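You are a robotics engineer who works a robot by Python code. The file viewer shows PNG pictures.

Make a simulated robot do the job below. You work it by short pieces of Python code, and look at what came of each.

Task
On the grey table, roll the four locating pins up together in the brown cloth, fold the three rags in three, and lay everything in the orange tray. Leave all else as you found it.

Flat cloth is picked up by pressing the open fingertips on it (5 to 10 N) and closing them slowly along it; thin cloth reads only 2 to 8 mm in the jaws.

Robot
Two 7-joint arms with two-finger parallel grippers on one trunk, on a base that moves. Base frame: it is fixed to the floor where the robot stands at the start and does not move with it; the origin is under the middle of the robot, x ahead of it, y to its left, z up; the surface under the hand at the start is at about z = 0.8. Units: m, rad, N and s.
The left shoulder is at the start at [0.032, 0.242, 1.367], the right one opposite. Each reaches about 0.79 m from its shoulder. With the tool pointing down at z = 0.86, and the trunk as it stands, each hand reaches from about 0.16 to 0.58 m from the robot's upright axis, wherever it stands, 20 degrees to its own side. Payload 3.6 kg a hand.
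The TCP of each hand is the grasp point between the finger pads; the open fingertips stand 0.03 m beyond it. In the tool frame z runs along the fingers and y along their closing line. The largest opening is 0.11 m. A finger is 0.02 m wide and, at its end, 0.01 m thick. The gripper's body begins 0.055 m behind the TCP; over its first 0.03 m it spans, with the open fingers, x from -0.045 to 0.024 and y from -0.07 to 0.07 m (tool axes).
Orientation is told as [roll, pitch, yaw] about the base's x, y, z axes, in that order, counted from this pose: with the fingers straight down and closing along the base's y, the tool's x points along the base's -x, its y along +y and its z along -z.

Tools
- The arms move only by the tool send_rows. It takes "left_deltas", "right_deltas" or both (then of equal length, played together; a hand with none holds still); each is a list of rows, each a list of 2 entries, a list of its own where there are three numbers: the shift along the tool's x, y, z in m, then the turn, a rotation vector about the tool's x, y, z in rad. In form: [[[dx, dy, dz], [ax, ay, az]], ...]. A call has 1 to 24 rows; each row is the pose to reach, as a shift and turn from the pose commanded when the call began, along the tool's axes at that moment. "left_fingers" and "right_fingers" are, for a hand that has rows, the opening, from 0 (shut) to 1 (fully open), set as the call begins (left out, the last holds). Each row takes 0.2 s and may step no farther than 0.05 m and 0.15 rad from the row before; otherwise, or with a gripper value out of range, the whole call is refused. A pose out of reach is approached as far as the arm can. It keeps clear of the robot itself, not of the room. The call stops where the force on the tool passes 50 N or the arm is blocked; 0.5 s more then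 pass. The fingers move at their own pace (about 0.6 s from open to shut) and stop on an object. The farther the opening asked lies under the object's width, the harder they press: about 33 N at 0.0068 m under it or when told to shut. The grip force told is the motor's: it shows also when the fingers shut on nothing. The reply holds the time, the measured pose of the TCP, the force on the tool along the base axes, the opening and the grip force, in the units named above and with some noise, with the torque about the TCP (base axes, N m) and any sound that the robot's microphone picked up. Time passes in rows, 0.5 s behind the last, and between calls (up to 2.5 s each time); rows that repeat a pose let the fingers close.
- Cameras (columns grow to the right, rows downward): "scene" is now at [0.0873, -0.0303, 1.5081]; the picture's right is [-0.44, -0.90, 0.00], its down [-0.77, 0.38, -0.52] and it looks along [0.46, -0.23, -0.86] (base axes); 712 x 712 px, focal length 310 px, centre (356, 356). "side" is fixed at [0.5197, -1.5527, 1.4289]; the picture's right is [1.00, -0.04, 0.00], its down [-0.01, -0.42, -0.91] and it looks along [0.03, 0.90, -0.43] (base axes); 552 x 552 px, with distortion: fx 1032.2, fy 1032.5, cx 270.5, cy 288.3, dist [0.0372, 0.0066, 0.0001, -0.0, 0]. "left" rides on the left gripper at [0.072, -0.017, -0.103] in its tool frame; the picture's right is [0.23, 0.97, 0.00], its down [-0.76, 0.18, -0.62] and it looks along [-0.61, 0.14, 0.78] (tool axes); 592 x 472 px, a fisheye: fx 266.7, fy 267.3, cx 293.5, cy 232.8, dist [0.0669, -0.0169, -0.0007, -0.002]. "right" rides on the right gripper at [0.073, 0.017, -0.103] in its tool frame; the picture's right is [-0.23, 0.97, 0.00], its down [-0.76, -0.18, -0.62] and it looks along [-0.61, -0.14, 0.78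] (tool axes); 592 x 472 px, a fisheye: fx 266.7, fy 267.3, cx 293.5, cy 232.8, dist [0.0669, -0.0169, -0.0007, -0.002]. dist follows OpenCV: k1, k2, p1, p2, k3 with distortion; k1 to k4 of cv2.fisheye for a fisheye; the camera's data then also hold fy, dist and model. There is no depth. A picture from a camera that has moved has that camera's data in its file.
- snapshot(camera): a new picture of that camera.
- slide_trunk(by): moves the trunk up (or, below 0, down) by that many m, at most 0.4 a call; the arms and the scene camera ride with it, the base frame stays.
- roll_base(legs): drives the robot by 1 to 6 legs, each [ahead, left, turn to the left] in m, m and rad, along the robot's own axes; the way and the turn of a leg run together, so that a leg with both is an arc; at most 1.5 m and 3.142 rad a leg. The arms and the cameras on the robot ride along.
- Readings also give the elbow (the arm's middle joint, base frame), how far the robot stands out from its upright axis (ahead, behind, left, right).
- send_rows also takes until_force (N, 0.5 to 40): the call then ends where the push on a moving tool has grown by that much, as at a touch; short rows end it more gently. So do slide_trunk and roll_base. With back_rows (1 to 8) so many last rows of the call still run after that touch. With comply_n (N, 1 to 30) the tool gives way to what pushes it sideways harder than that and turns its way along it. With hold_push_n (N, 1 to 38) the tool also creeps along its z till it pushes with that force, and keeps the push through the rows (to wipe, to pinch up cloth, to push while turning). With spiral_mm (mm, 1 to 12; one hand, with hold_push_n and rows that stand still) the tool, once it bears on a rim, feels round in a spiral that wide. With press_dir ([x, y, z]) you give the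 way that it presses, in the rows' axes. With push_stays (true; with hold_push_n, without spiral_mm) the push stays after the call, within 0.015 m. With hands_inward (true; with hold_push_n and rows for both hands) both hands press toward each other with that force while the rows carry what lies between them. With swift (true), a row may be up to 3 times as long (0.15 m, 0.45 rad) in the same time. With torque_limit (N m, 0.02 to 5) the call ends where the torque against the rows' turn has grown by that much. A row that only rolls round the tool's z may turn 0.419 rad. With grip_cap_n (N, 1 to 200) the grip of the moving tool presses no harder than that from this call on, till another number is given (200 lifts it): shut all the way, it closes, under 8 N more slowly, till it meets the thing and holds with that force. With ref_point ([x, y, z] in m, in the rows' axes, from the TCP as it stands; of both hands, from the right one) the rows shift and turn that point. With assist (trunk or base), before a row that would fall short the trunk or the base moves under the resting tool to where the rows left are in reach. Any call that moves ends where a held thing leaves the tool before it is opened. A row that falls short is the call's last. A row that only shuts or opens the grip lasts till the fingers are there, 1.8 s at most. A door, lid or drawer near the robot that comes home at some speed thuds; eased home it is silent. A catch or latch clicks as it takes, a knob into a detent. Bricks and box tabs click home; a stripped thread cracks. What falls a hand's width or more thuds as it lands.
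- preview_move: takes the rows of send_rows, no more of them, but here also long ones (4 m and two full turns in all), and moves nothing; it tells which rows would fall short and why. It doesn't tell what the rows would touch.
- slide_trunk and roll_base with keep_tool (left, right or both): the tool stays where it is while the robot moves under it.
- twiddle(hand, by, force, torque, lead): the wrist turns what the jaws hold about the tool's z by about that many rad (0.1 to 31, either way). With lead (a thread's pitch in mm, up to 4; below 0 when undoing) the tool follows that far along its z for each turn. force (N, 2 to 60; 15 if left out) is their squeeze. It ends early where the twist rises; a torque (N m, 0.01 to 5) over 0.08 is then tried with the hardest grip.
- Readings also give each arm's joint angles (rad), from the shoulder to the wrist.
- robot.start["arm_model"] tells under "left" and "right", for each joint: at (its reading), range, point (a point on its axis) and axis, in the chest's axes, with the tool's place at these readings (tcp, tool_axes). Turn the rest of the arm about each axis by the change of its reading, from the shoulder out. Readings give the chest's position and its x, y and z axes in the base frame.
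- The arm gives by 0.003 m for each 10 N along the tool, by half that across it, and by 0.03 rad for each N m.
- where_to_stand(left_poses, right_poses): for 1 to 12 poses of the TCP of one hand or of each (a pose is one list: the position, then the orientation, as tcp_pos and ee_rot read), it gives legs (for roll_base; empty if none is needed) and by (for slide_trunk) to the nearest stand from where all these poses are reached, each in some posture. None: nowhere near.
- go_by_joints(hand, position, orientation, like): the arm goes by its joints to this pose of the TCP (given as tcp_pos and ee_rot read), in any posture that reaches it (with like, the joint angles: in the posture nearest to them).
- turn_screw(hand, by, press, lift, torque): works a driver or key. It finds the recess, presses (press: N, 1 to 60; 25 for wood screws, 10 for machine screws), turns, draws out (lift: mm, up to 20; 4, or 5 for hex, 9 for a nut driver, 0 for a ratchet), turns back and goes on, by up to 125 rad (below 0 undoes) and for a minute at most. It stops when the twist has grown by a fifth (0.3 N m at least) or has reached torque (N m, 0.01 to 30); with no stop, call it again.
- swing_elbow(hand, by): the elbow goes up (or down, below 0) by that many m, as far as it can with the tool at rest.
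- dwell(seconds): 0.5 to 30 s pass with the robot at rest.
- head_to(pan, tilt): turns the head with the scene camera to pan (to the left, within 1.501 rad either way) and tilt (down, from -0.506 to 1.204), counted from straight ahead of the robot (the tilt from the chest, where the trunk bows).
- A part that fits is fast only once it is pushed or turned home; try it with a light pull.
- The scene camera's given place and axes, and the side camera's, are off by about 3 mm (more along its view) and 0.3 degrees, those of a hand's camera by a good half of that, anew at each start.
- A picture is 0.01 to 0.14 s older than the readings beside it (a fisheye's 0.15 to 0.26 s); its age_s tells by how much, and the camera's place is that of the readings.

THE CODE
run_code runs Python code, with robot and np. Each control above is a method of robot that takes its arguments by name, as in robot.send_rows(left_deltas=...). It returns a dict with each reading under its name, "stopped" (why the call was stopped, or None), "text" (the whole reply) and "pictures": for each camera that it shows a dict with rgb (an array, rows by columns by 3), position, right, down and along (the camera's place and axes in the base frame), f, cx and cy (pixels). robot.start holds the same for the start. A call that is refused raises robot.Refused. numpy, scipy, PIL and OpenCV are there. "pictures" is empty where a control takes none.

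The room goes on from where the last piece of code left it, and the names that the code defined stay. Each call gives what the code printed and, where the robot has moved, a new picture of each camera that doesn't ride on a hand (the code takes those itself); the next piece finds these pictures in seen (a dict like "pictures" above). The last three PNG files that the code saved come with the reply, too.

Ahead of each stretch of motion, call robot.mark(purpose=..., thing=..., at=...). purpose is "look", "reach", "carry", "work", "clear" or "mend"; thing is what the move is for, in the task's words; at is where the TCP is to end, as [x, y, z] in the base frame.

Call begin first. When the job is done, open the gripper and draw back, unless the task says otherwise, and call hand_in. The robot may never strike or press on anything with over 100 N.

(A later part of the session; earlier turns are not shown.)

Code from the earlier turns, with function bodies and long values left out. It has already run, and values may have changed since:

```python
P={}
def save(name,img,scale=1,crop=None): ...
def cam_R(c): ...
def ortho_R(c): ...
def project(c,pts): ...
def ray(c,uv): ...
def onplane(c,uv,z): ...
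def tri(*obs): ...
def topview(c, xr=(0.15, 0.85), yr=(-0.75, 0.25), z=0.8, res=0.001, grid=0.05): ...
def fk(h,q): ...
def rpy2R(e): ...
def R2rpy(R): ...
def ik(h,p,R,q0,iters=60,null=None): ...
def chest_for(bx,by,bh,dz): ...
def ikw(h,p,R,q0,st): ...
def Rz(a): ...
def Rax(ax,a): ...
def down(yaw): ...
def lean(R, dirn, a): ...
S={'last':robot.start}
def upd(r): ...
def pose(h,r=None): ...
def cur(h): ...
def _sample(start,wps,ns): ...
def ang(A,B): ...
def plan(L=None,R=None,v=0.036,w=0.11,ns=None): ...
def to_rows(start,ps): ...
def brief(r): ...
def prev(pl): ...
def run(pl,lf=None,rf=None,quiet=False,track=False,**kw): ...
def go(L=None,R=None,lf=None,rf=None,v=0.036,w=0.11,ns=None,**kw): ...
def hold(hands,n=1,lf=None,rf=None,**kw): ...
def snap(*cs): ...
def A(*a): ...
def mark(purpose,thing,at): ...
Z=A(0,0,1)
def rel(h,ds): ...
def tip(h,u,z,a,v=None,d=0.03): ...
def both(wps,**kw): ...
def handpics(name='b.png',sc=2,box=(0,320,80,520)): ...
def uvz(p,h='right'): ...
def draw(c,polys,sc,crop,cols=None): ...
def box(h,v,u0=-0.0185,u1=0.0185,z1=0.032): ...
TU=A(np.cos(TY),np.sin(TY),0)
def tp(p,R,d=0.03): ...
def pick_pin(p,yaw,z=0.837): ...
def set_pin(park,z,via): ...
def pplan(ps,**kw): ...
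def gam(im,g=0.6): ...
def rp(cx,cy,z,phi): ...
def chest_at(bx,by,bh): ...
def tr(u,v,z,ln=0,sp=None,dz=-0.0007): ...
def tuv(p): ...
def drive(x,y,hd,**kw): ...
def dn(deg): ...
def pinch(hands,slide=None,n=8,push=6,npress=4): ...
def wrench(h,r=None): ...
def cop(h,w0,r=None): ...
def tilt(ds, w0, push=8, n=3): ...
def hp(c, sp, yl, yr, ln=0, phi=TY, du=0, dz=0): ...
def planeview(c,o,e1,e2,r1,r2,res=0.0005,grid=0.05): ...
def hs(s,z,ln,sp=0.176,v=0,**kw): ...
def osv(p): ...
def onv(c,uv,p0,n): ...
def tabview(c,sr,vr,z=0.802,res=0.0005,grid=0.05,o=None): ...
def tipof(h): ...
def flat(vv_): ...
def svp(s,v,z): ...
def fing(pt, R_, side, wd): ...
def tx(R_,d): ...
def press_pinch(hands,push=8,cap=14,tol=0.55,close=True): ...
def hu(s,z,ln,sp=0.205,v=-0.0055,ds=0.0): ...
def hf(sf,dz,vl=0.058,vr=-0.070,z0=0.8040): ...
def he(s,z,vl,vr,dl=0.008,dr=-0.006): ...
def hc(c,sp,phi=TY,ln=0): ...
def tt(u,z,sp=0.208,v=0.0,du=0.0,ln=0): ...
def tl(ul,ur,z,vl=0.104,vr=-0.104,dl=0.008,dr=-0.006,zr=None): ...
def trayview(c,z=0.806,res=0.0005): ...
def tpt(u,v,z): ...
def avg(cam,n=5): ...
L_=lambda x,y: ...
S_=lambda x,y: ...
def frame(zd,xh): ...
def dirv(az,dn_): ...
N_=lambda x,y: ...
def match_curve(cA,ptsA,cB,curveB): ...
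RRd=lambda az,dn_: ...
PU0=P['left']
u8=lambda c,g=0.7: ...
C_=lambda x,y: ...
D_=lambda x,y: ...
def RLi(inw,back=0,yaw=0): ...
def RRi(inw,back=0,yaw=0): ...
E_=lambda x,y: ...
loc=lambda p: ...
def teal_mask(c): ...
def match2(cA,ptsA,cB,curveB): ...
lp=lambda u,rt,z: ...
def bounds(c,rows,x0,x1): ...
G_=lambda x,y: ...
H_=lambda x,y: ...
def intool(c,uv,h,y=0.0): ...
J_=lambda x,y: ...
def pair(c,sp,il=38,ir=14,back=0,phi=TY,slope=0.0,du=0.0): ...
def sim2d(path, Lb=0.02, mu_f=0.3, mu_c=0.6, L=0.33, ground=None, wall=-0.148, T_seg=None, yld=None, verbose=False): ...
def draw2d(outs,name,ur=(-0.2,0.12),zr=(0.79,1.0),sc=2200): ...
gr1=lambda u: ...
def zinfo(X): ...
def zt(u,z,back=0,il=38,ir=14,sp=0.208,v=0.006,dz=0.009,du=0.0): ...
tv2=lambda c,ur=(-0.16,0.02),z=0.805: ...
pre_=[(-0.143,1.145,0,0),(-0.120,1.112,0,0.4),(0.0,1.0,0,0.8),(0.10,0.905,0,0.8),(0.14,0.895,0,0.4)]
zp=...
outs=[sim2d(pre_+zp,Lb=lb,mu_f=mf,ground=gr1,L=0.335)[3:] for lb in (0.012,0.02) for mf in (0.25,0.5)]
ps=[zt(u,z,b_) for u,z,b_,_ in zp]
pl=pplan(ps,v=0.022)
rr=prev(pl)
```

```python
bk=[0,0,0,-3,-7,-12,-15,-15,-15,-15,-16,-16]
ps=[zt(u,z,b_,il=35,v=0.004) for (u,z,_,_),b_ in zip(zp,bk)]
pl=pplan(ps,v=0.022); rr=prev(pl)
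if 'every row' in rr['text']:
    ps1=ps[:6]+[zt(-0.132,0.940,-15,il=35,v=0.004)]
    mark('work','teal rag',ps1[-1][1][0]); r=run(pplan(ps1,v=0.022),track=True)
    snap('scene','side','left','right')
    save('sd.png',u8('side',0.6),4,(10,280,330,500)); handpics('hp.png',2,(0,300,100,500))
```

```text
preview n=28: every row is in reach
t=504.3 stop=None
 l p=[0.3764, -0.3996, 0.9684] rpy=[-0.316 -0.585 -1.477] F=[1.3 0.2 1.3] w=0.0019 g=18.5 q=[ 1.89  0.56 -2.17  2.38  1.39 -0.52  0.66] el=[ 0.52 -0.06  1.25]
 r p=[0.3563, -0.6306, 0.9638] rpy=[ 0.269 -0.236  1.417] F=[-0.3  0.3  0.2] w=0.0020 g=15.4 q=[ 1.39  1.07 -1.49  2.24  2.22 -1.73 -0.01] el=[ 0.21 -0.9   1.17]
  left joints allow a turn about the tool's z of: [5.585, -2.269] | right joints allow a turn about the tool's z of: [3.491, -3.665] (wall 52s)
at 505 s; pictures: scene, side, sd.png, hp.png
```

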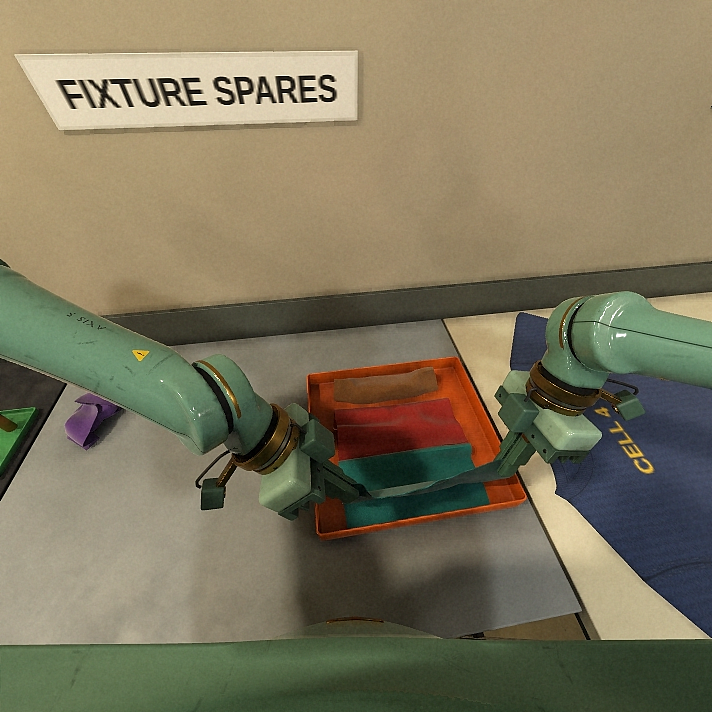

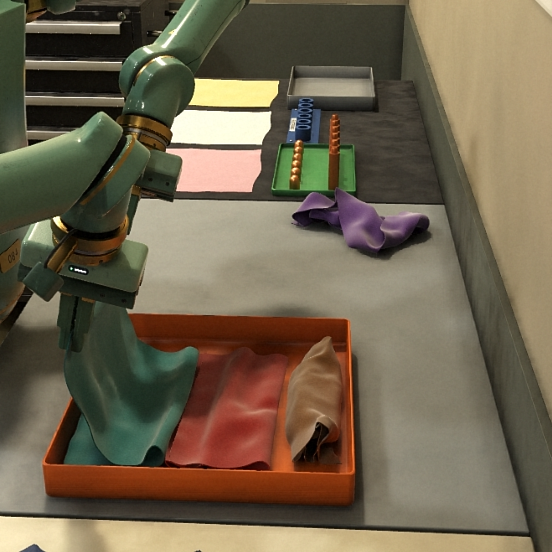

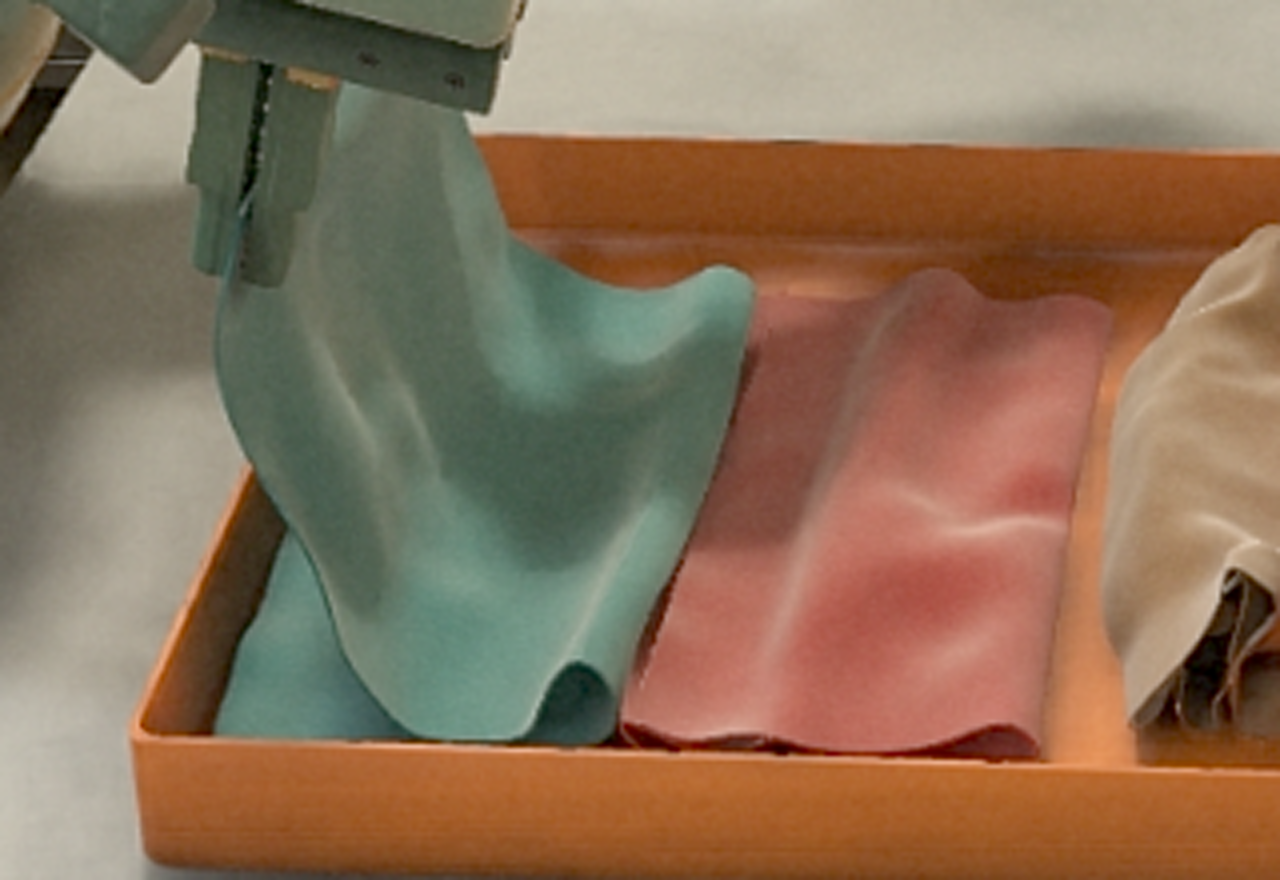

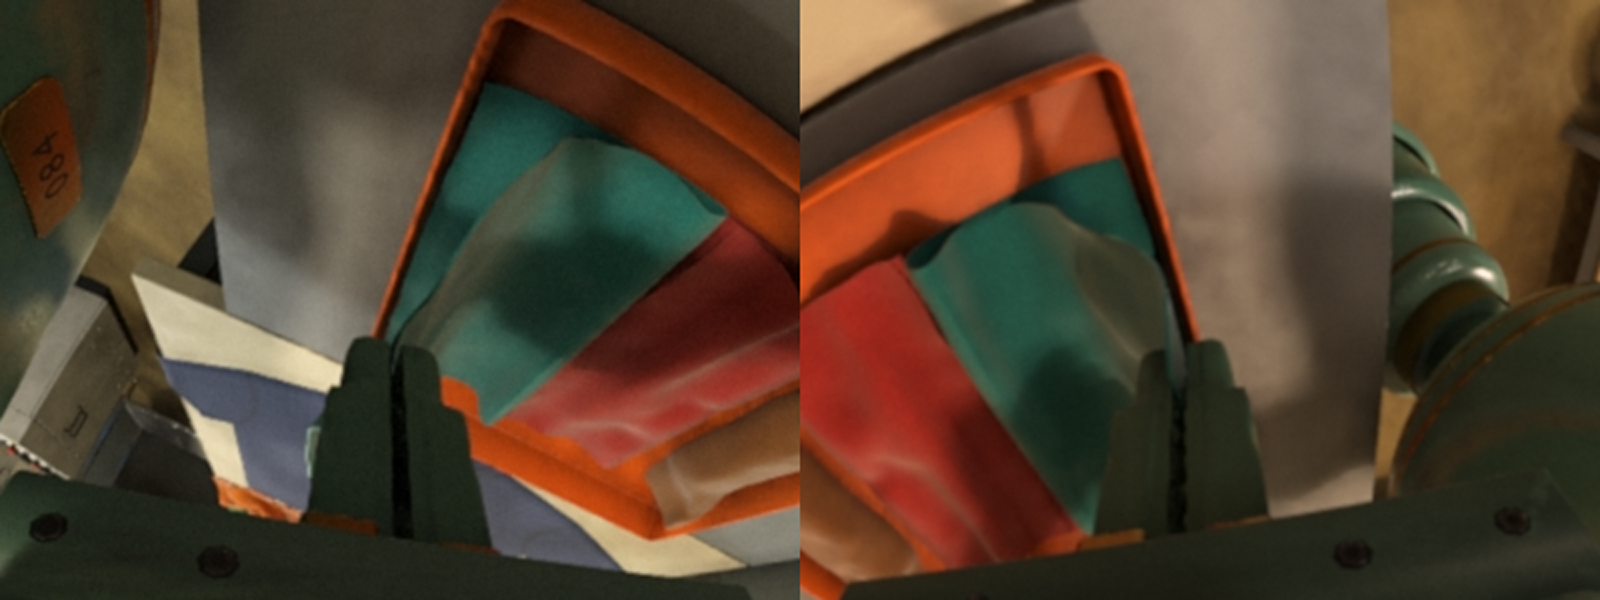

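```python
save('a.png',np.vstack([tv2('left',(-0.17,0.02),0.812),tv2('right',(-0.17,0.02),0.812)])); save('tv.png',trayview('scene',z=0.812))
```

```text
at 505 s; pictures: a.png, tv.png
```

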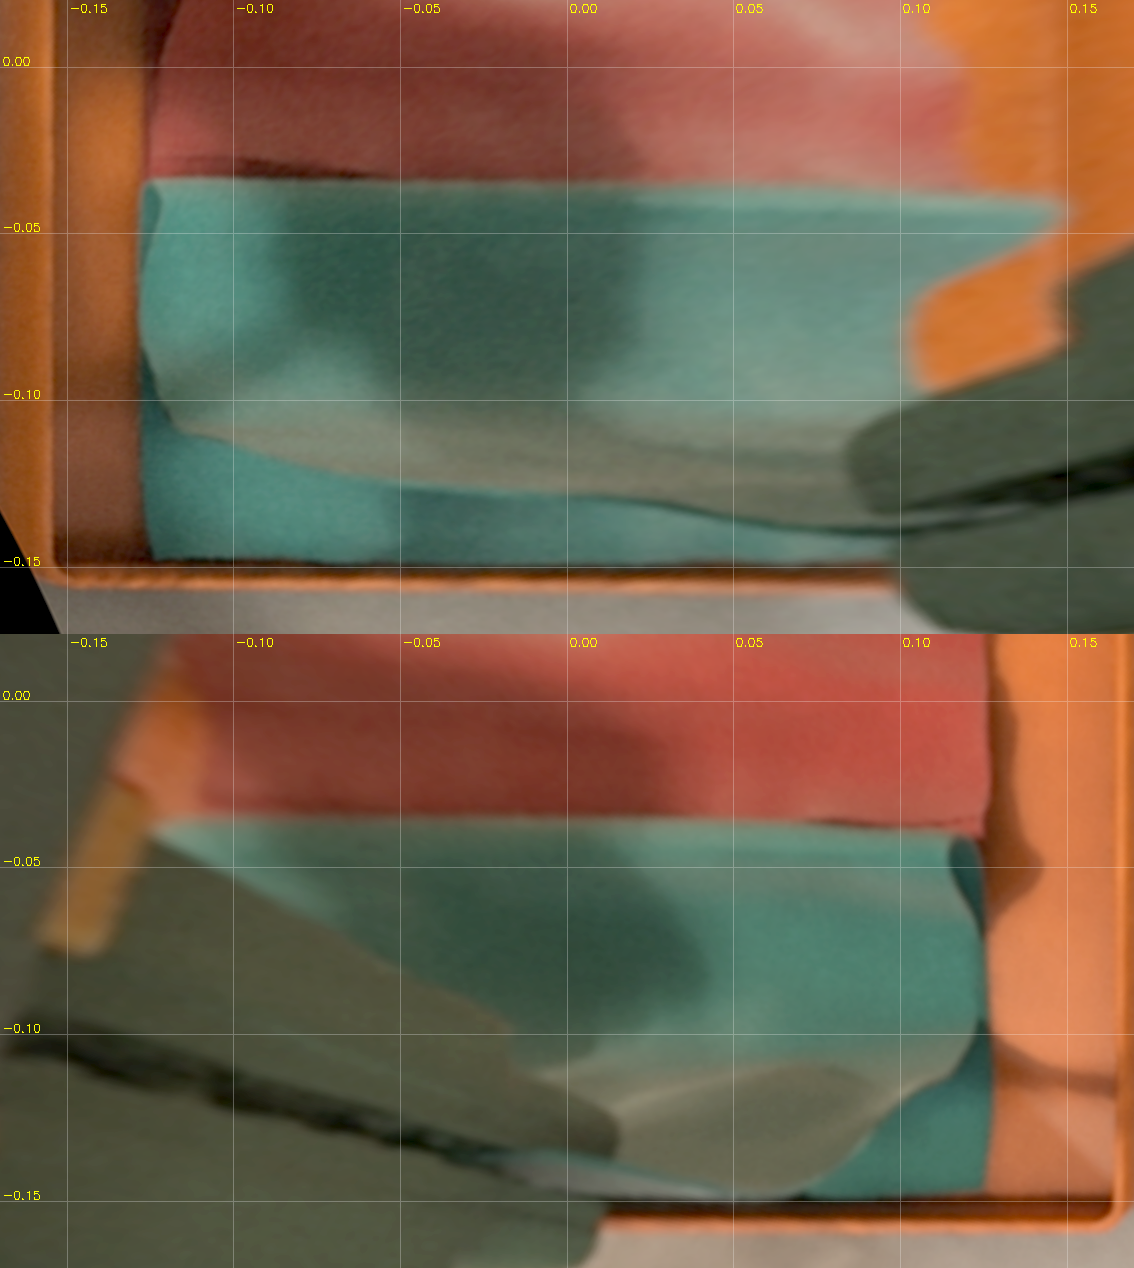

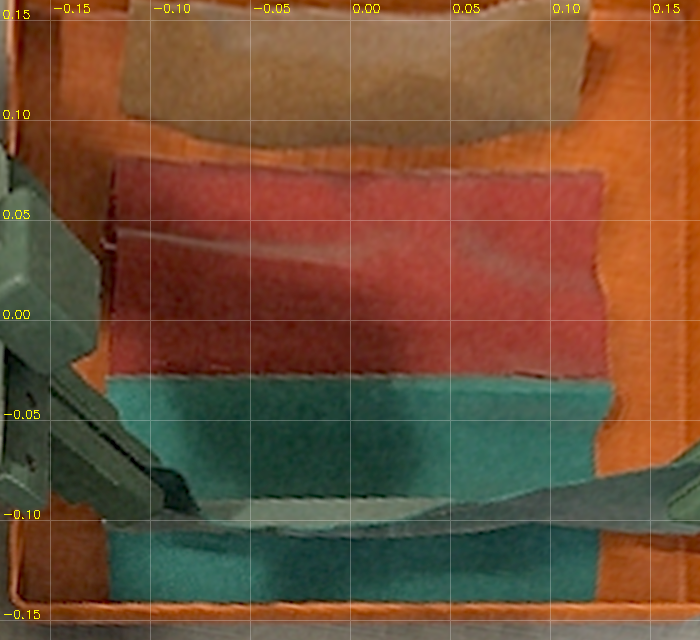

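```python
ps=[zt(-0.149,0.926,-15,il=35,v=0.004),zt(-0.154,0.907,-15,il=35,v=0.004),zt(-0.135,0.894,-15,il=35,v=0.004),zt(-0.10,0.873,-15,il=34,v=0.004,dz=0.007,du=0.003),zt(-0.073,0.849,-16,il=33,v=0.004,dz=0.006,du=0.005),zt(-0.064,0.835,-16,il=33,v=0.004,dz=0.005,du=0.006)]
pl=pplan(ps,v=0.018); rr=prev(pl)
if 'every row' in rr['text']:
    mark('work','teal rag',ps[-1][1][0]); r=run(pl,track=True)
    snap('scene','side','left','right')
    save('sd.png',u8('side',0.6),5,(20,320,240,500)); handpics('hp.png',2,(0,300,100,500)); save('tv.png',trayview('scene',z=0.815))
```

```text
preview n=13: every row is in reach
t=507.9 stop=None
 l p=[0.448, -0.4064, 0.8616] rpy=[-0.325 -0.553 -1.477] F=[1.2 0.  1.3] w=0.0019 g=17.8 q=[ 1.64  0.51 -2.21  1.95  1.75 -0.46  0.02] el=[ 0.52 -0.07  1.18]
 r p=[0.4223, -0.6362, 0.8607] rpy=[ 0.283 -0.232  1.415] F=[-0.5  0.9  0.3] w=0.0020 g=15.6 q=[ 1.21  0.85 -1.51  1.83  2.04 -1.63 -0.27] el=[ 0.25 -0.86  1.11]
  left joints allow a turn about the tool's z of: [2.967, -4.014] | right joints allow a turn about the tool's z of: [3.665, -3.316] (wall 28s)
at 508 s; pictures: scene, side, sd.png, hp.png, tv.png
```

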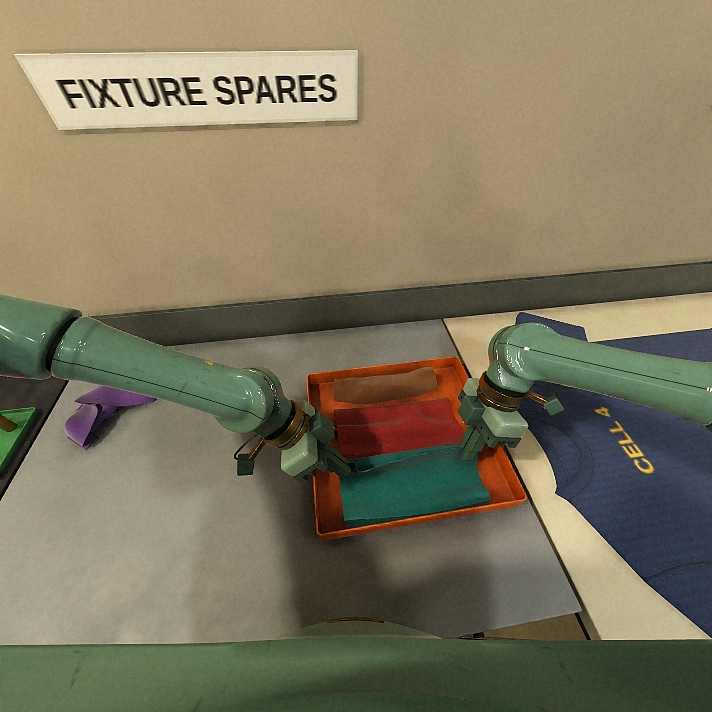

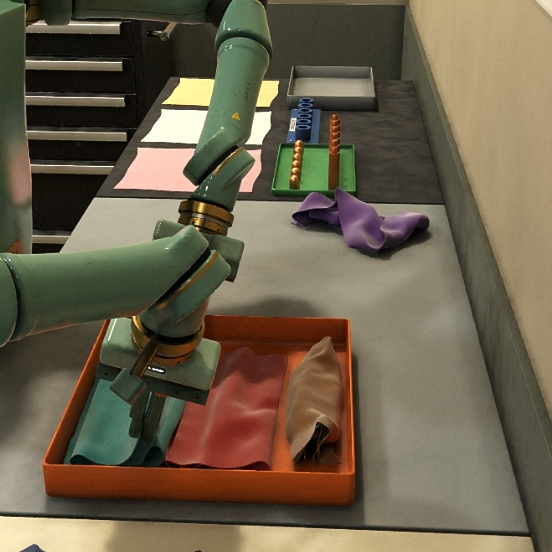

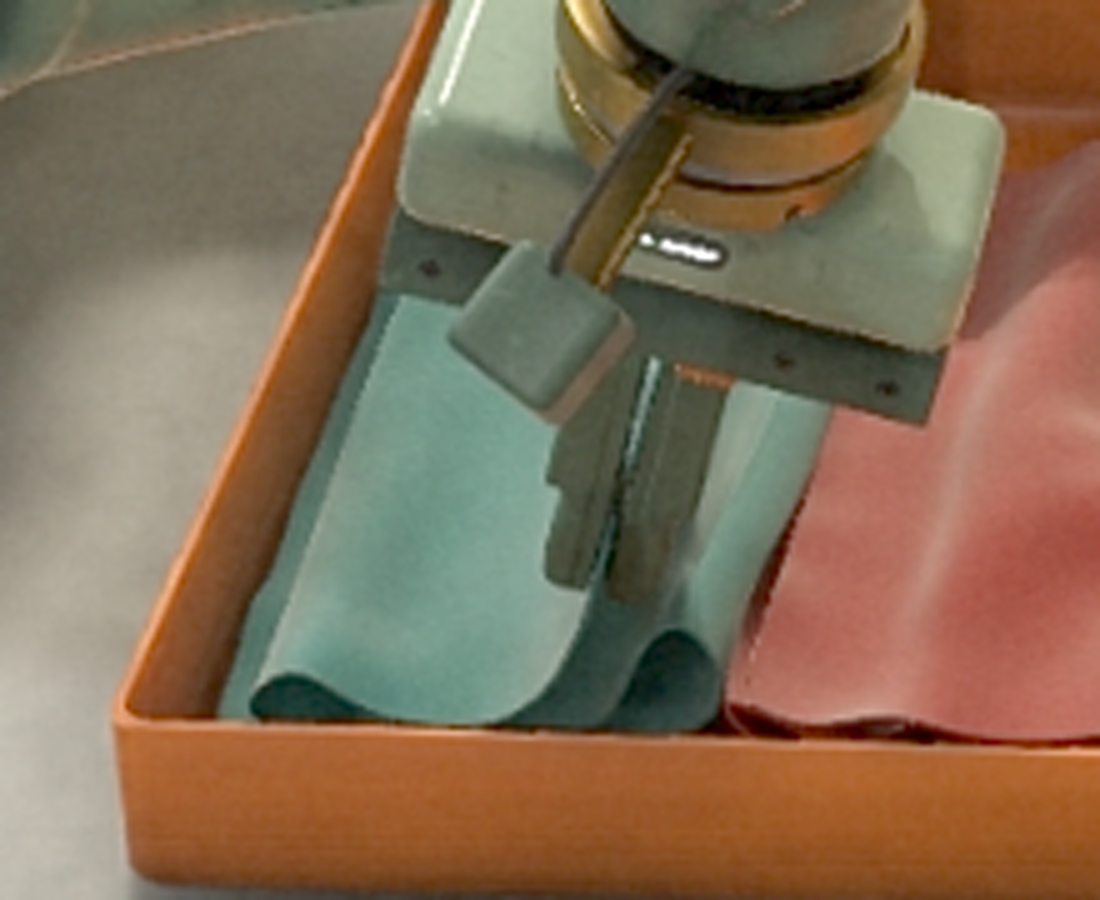

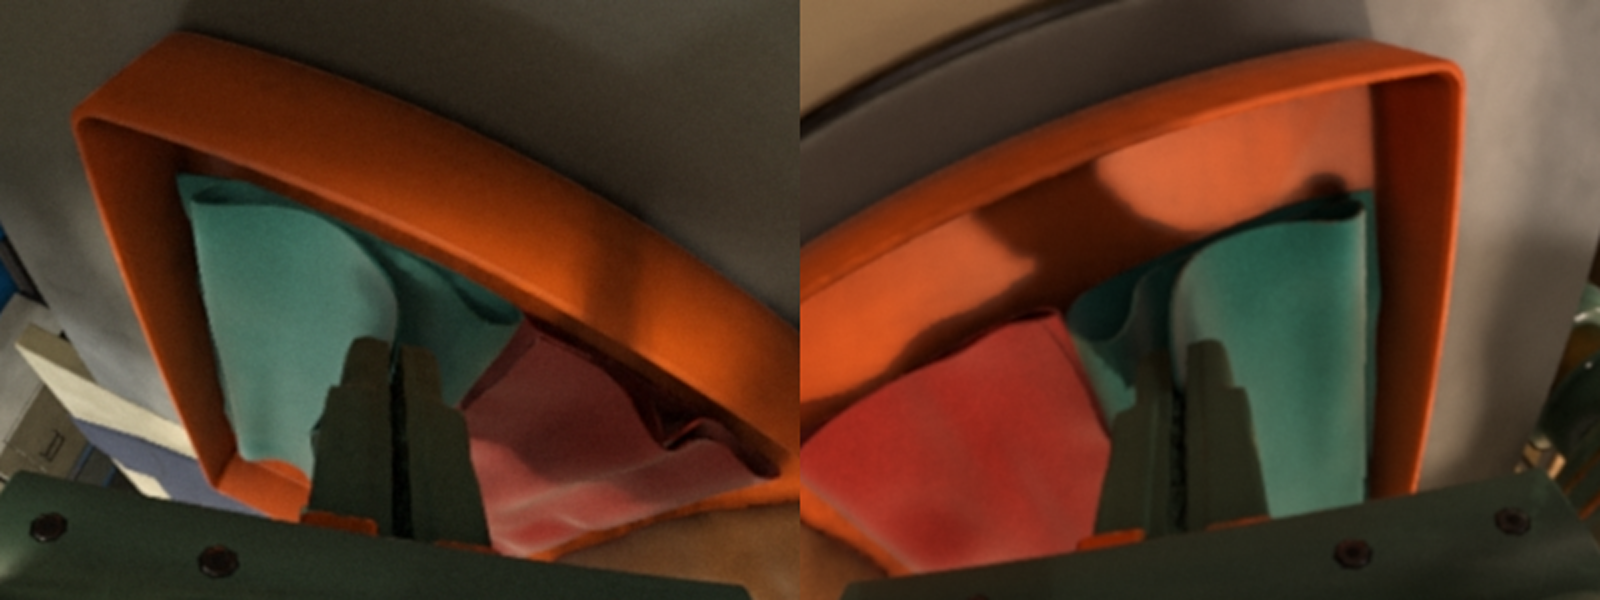

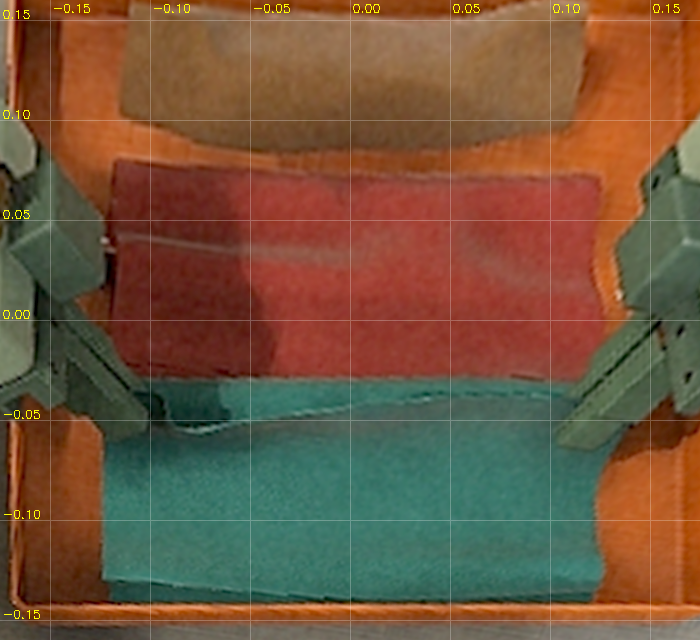

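```python
ps=[zt(-0.057,0.829,-9,il=31,v=0.004,dz=0.004,du=0.006)]
mark('work','teal rag',ps[-1][1][0]); r=run(pplan(ps,v=0.008),track=True,quiet=True)
ps=[zt(-0.048,0.830,-3,il=27,ir=12,v=0.004,dz=0.003,du=0.005),zt(-0.040,0.831,0,il=20,ir=10,v=0.004,dz=0.002,du=0.004)]
mark('clear','teal rag',ps[-1][1][0]); r=run(pplan(ps,v=0.01),lf=0.045,rf=0.045,track=True)
snap('scene','side','left','right')
save('sd.png',u8('side',0.6),5,(20,320,240,500)); handpics('hp.png',2,(40,300,100,500)); save('tv.png',trayview('scene',z=0.815))
```

```text
t=509.9 stop=None
 l p=[0.4633, -0.4137, 0.8604] rpy=[ 0.005 -0.351 -1.658] F=[0.9 0.4 0.8] w=0.0448 g=0.1 q=[ 1.71  0.36 -2.21  2.    1.32 -0.78  0.62] el=[ 0.53 -0.12  1.2 ]
 r p=[0.4399, -0.6362, 0.8595] rpy=[ 0.002 -0.174  1.484] F=[-0.2  0.2  0.3] w=0.0449 g=0.2 q=[ 1.16  0.9  -1.48  1.98  1.68 -1.51 -0.2 ] el=[ 0.24 -0.87  1.11]
  left joints allow a turn about the tool's z of: [4.014, -2.443] | right joints allow a turn about the tool's z of: [3.142, -2.793] (wall 5s)
at 510 s; pictures: scene, side, sd.png, hp.png, tv.png
```

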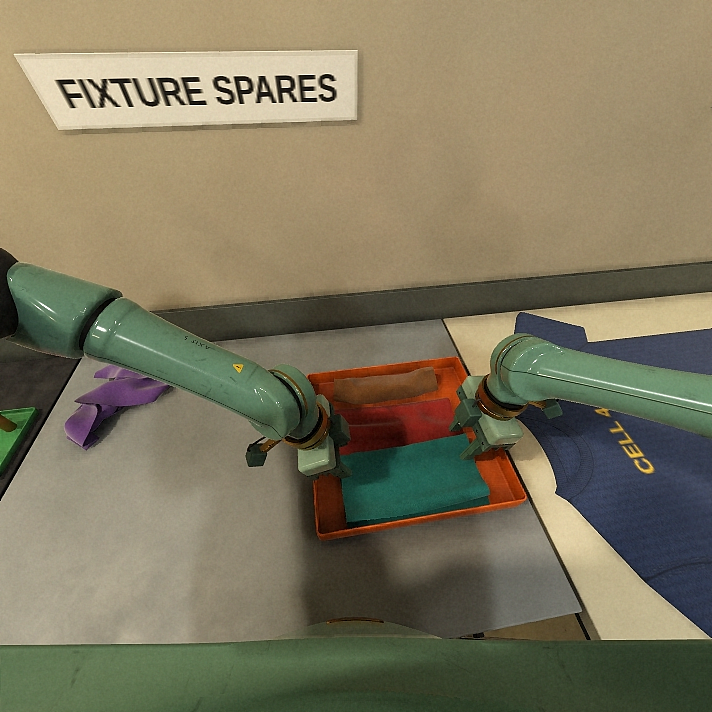

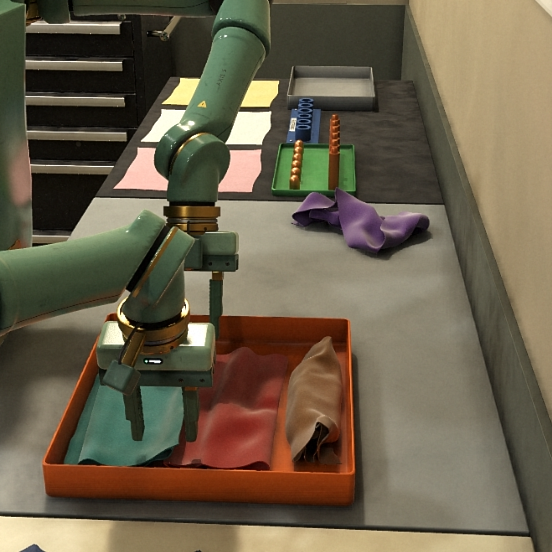

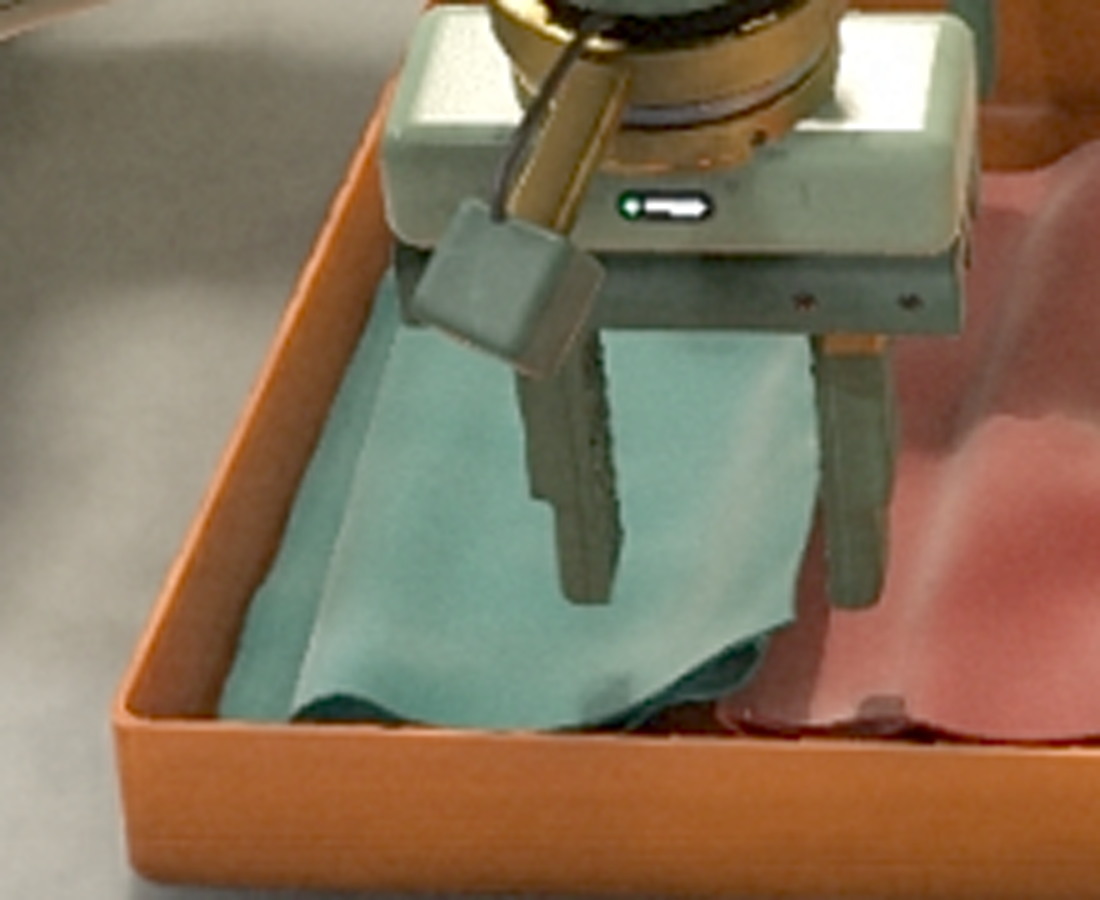

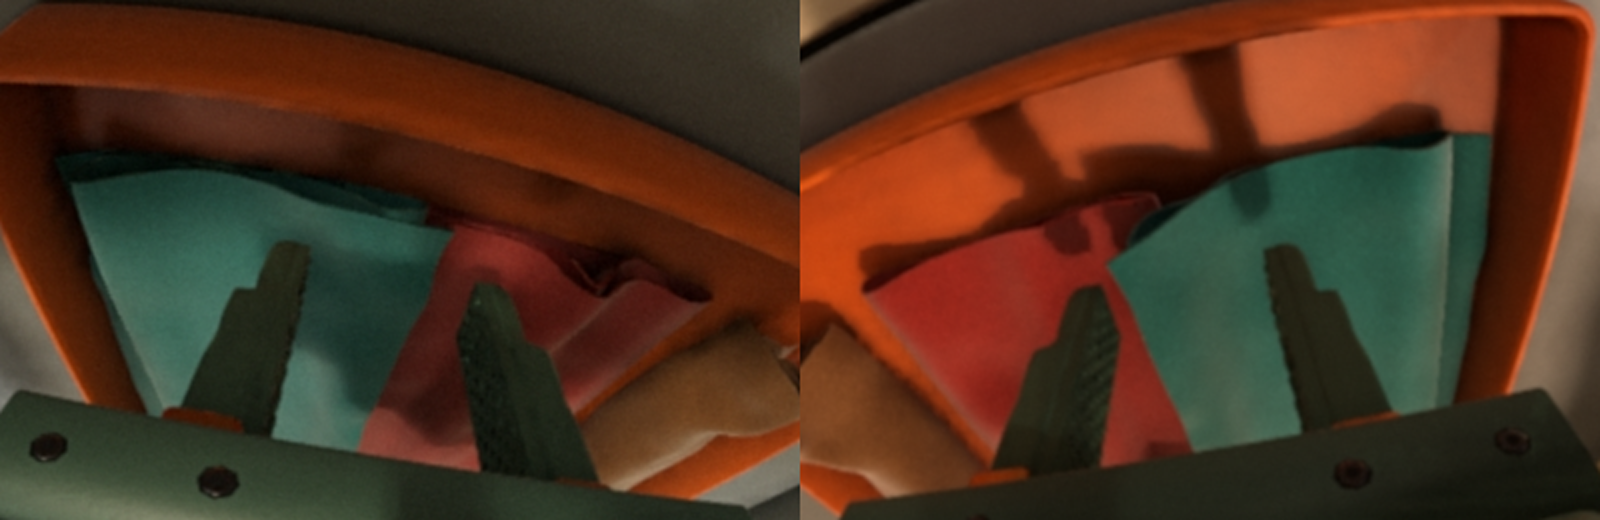

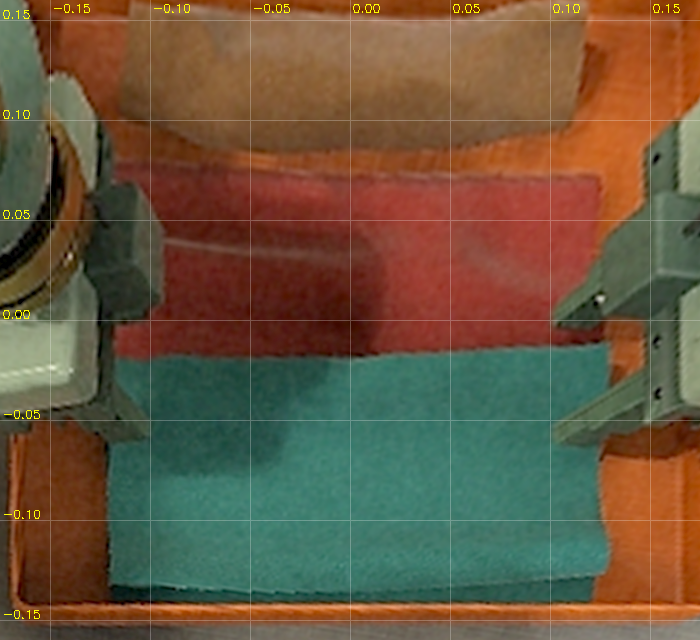

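```python
def tl2(u,z,vl,vr,il=0,ir=0): return [tp(tpt(u,vl,z),tx(RLi(il),0.008)),tp(tpt(u,vr,z+0.0003),tx(RRi(ir),-0.008))]
ps=[tl2(-0.022,0.828,0.088,-0.09,8,4),tl2(-0.019,0.8105,0.08,-0.085)]
mark('work','teal rag',ps[-1][1][0]); r=run(pplan(ps,v=0.012),quiet=True)
print(brief(r))
r=hold(['left','right'],2,hold_push_n=5)
snap('scene','side','left','right')
save('sd.png',u8('side',0.6),5,(20,320,240,500)); handpics('hp.png',2,(40,300,100,500))
```

```text
t=511.3 stop=None
 l p=[0.4787, -0.4542, 0.8407] rpy=[-0.005  0.005 -1.653] F=[0.3 0.4 0.1] w=0.0448 g=0.0 q=[ 1.74 -0.01 -2.25  1.64  1.87 -1.04  0.48] el=[ 0.52 -0.23  1.21]
 r p=[0.4645, -0.6185, 0.8413] rpy=[0.011 0.002 1.485] F=[-0.3  0.4  1.6] w=0.0449 g=0.0 q=[ 1.22  0.7  -1.57  1.86  1.64 -1.67 -0.03] el=[ 0.28 -0.83  1.1 ]
  left joints allow a turn about the tool's z of: [3.491, -2.793] | right joints allow a turn about the tool's z of: [2.967, -2.967]
t=512.1 stop=None
 l p=[0.4787, -0.454, 0.837] rpy=[-0.005  0.004 -1.655] F=[0.3 0.1 0.4] w=0.0448 g=0.0 q=[ 1.74 -0.01 -2.25  1.63  1.86 -1.04  0.48] el=[ 0.52 -0.23  1.21]
 r p=[0.4648, -0.6185, 0.8402] rpy=[0.011 0.    1.485] F=[-0.2  0.5  2.3] w=0.0450 g=0.1 q=[ 1.21  0.7  -1.57  1.86  1.64 -1.67 -0.03] el=[ 0.28 -0.83  1.1 ]
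  left joints allow a turn about the tool's z of: [3.491, -2.618] | right joints allow a turn about the tool's z of: [2.967, -2.967] (wall 10s)
at 512 s; pictures: scene, side, sd.png, hp.png
```

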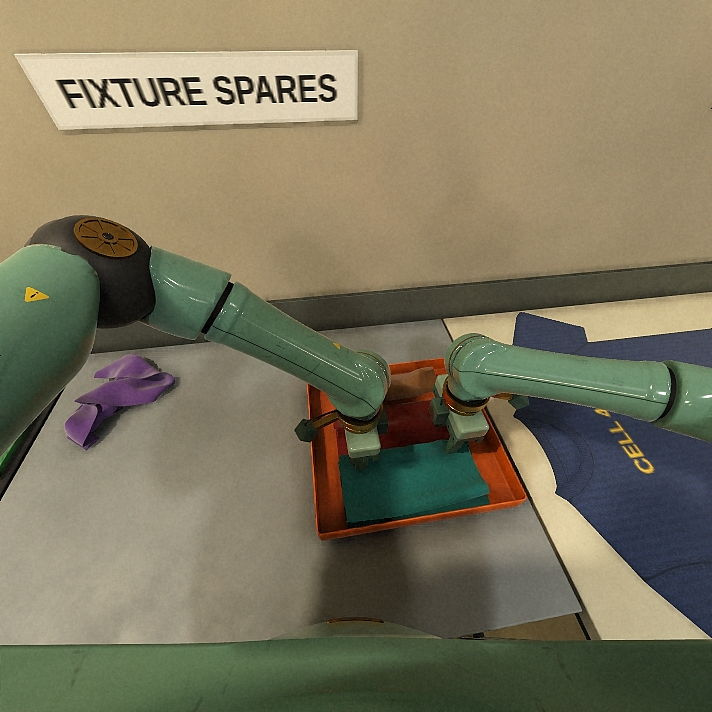

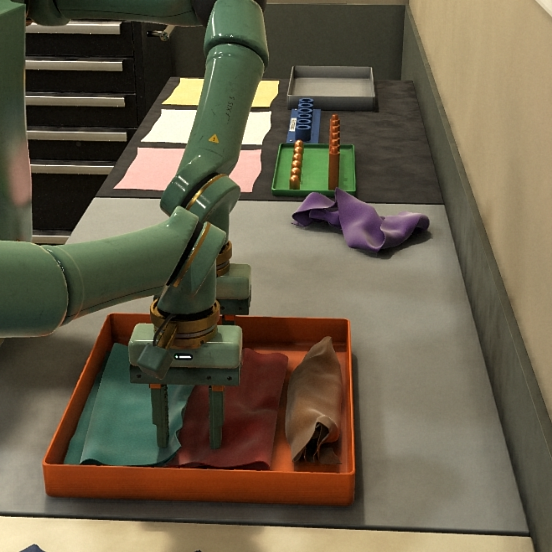

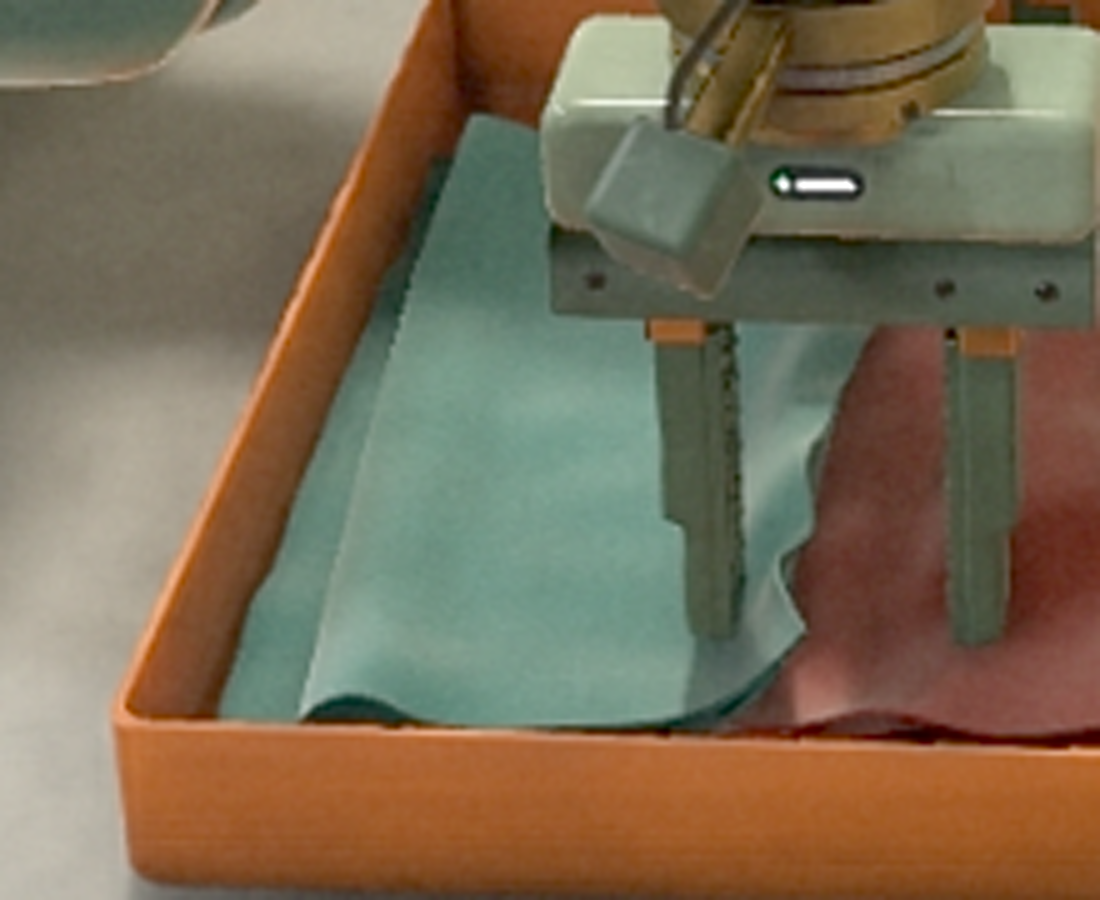

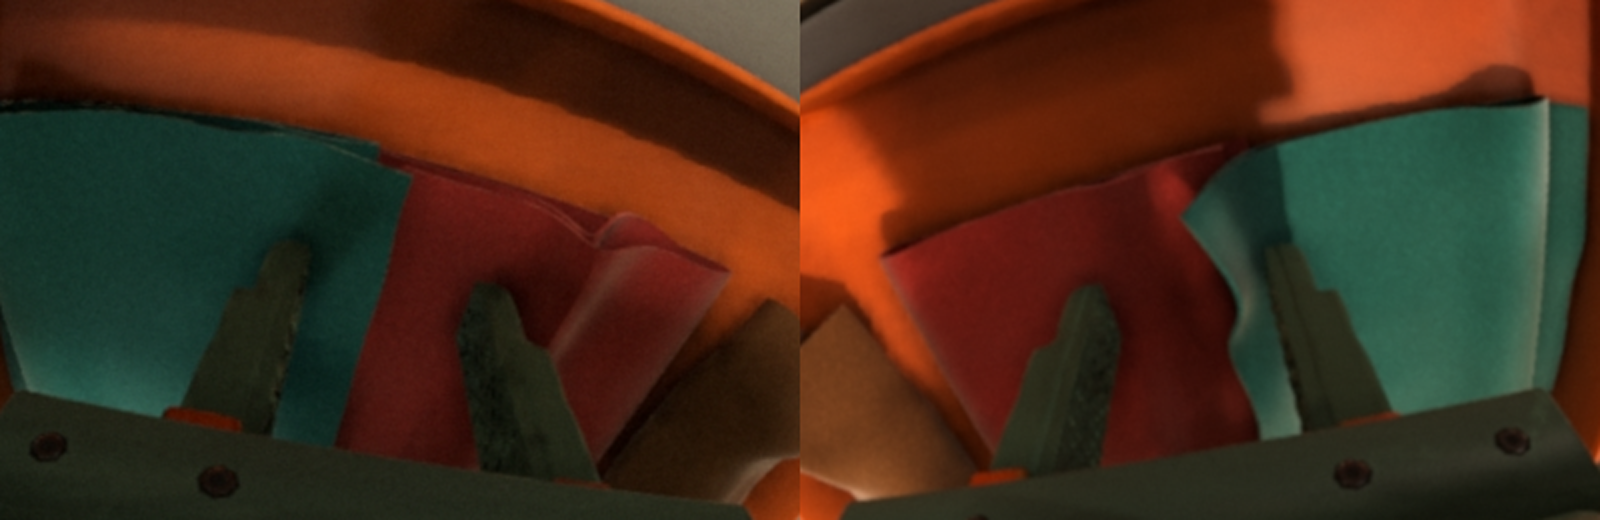

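```python
mark('clear','teal rag',cur('left')[0]+0.11*Z)
r=go(rel('left',[(0,0,0.02),(0,0.015,0.11)]),rel('right',[(0,0,0.02),(-0.01,-0.005,0.11)]),ns=[1,2])
snap('left','right','scene','side'); handpics('hp.png'); save('sd.png',u8('side',0.7),4,(30,300,370,500))
save('pu.png',np.hstack([gam(topview(PU0,(0.56,0.88),(-0.14,0.18),z=0.82,res=0.0005),0.8),gam(topview(P['scene'],(0.56,0.88),(-0.14,0.18),z=0.82,res=0.0005),0.8)]))
```

```text
t=513.5 stop=None
 l p=[0.4791, -0.4383, 0.9474] rpy=[-0.005  0.004 -1.653] F=[0.1 0.1 0. ] w=0.0448 g=0.1 q=[ 1.99  0.11 -2.14  1.85  2.07 -1.17  0.5 ] el=[ 0.52 -0.2   1.29]
 r p=[0.4536, -0.6229, 0.9491] rpy=[0.007 0.    1.485] F=[-0.1  0.5 -0.1] w=0.0449 g=0.1 q=[ 1.46  0.79 -1.54  2.06  1.95 -1.85  0.13] el=[ 0.28 -0.86  1.16]
  left joints allow a turn about the tool's z of: [3.84, -2.967] | right joints allow a turn about the tool's z of: [2.967, -3.491] (wall 7s)
at 513 s; pictures: scene, side, hp.png, sd.png, pu.png
```

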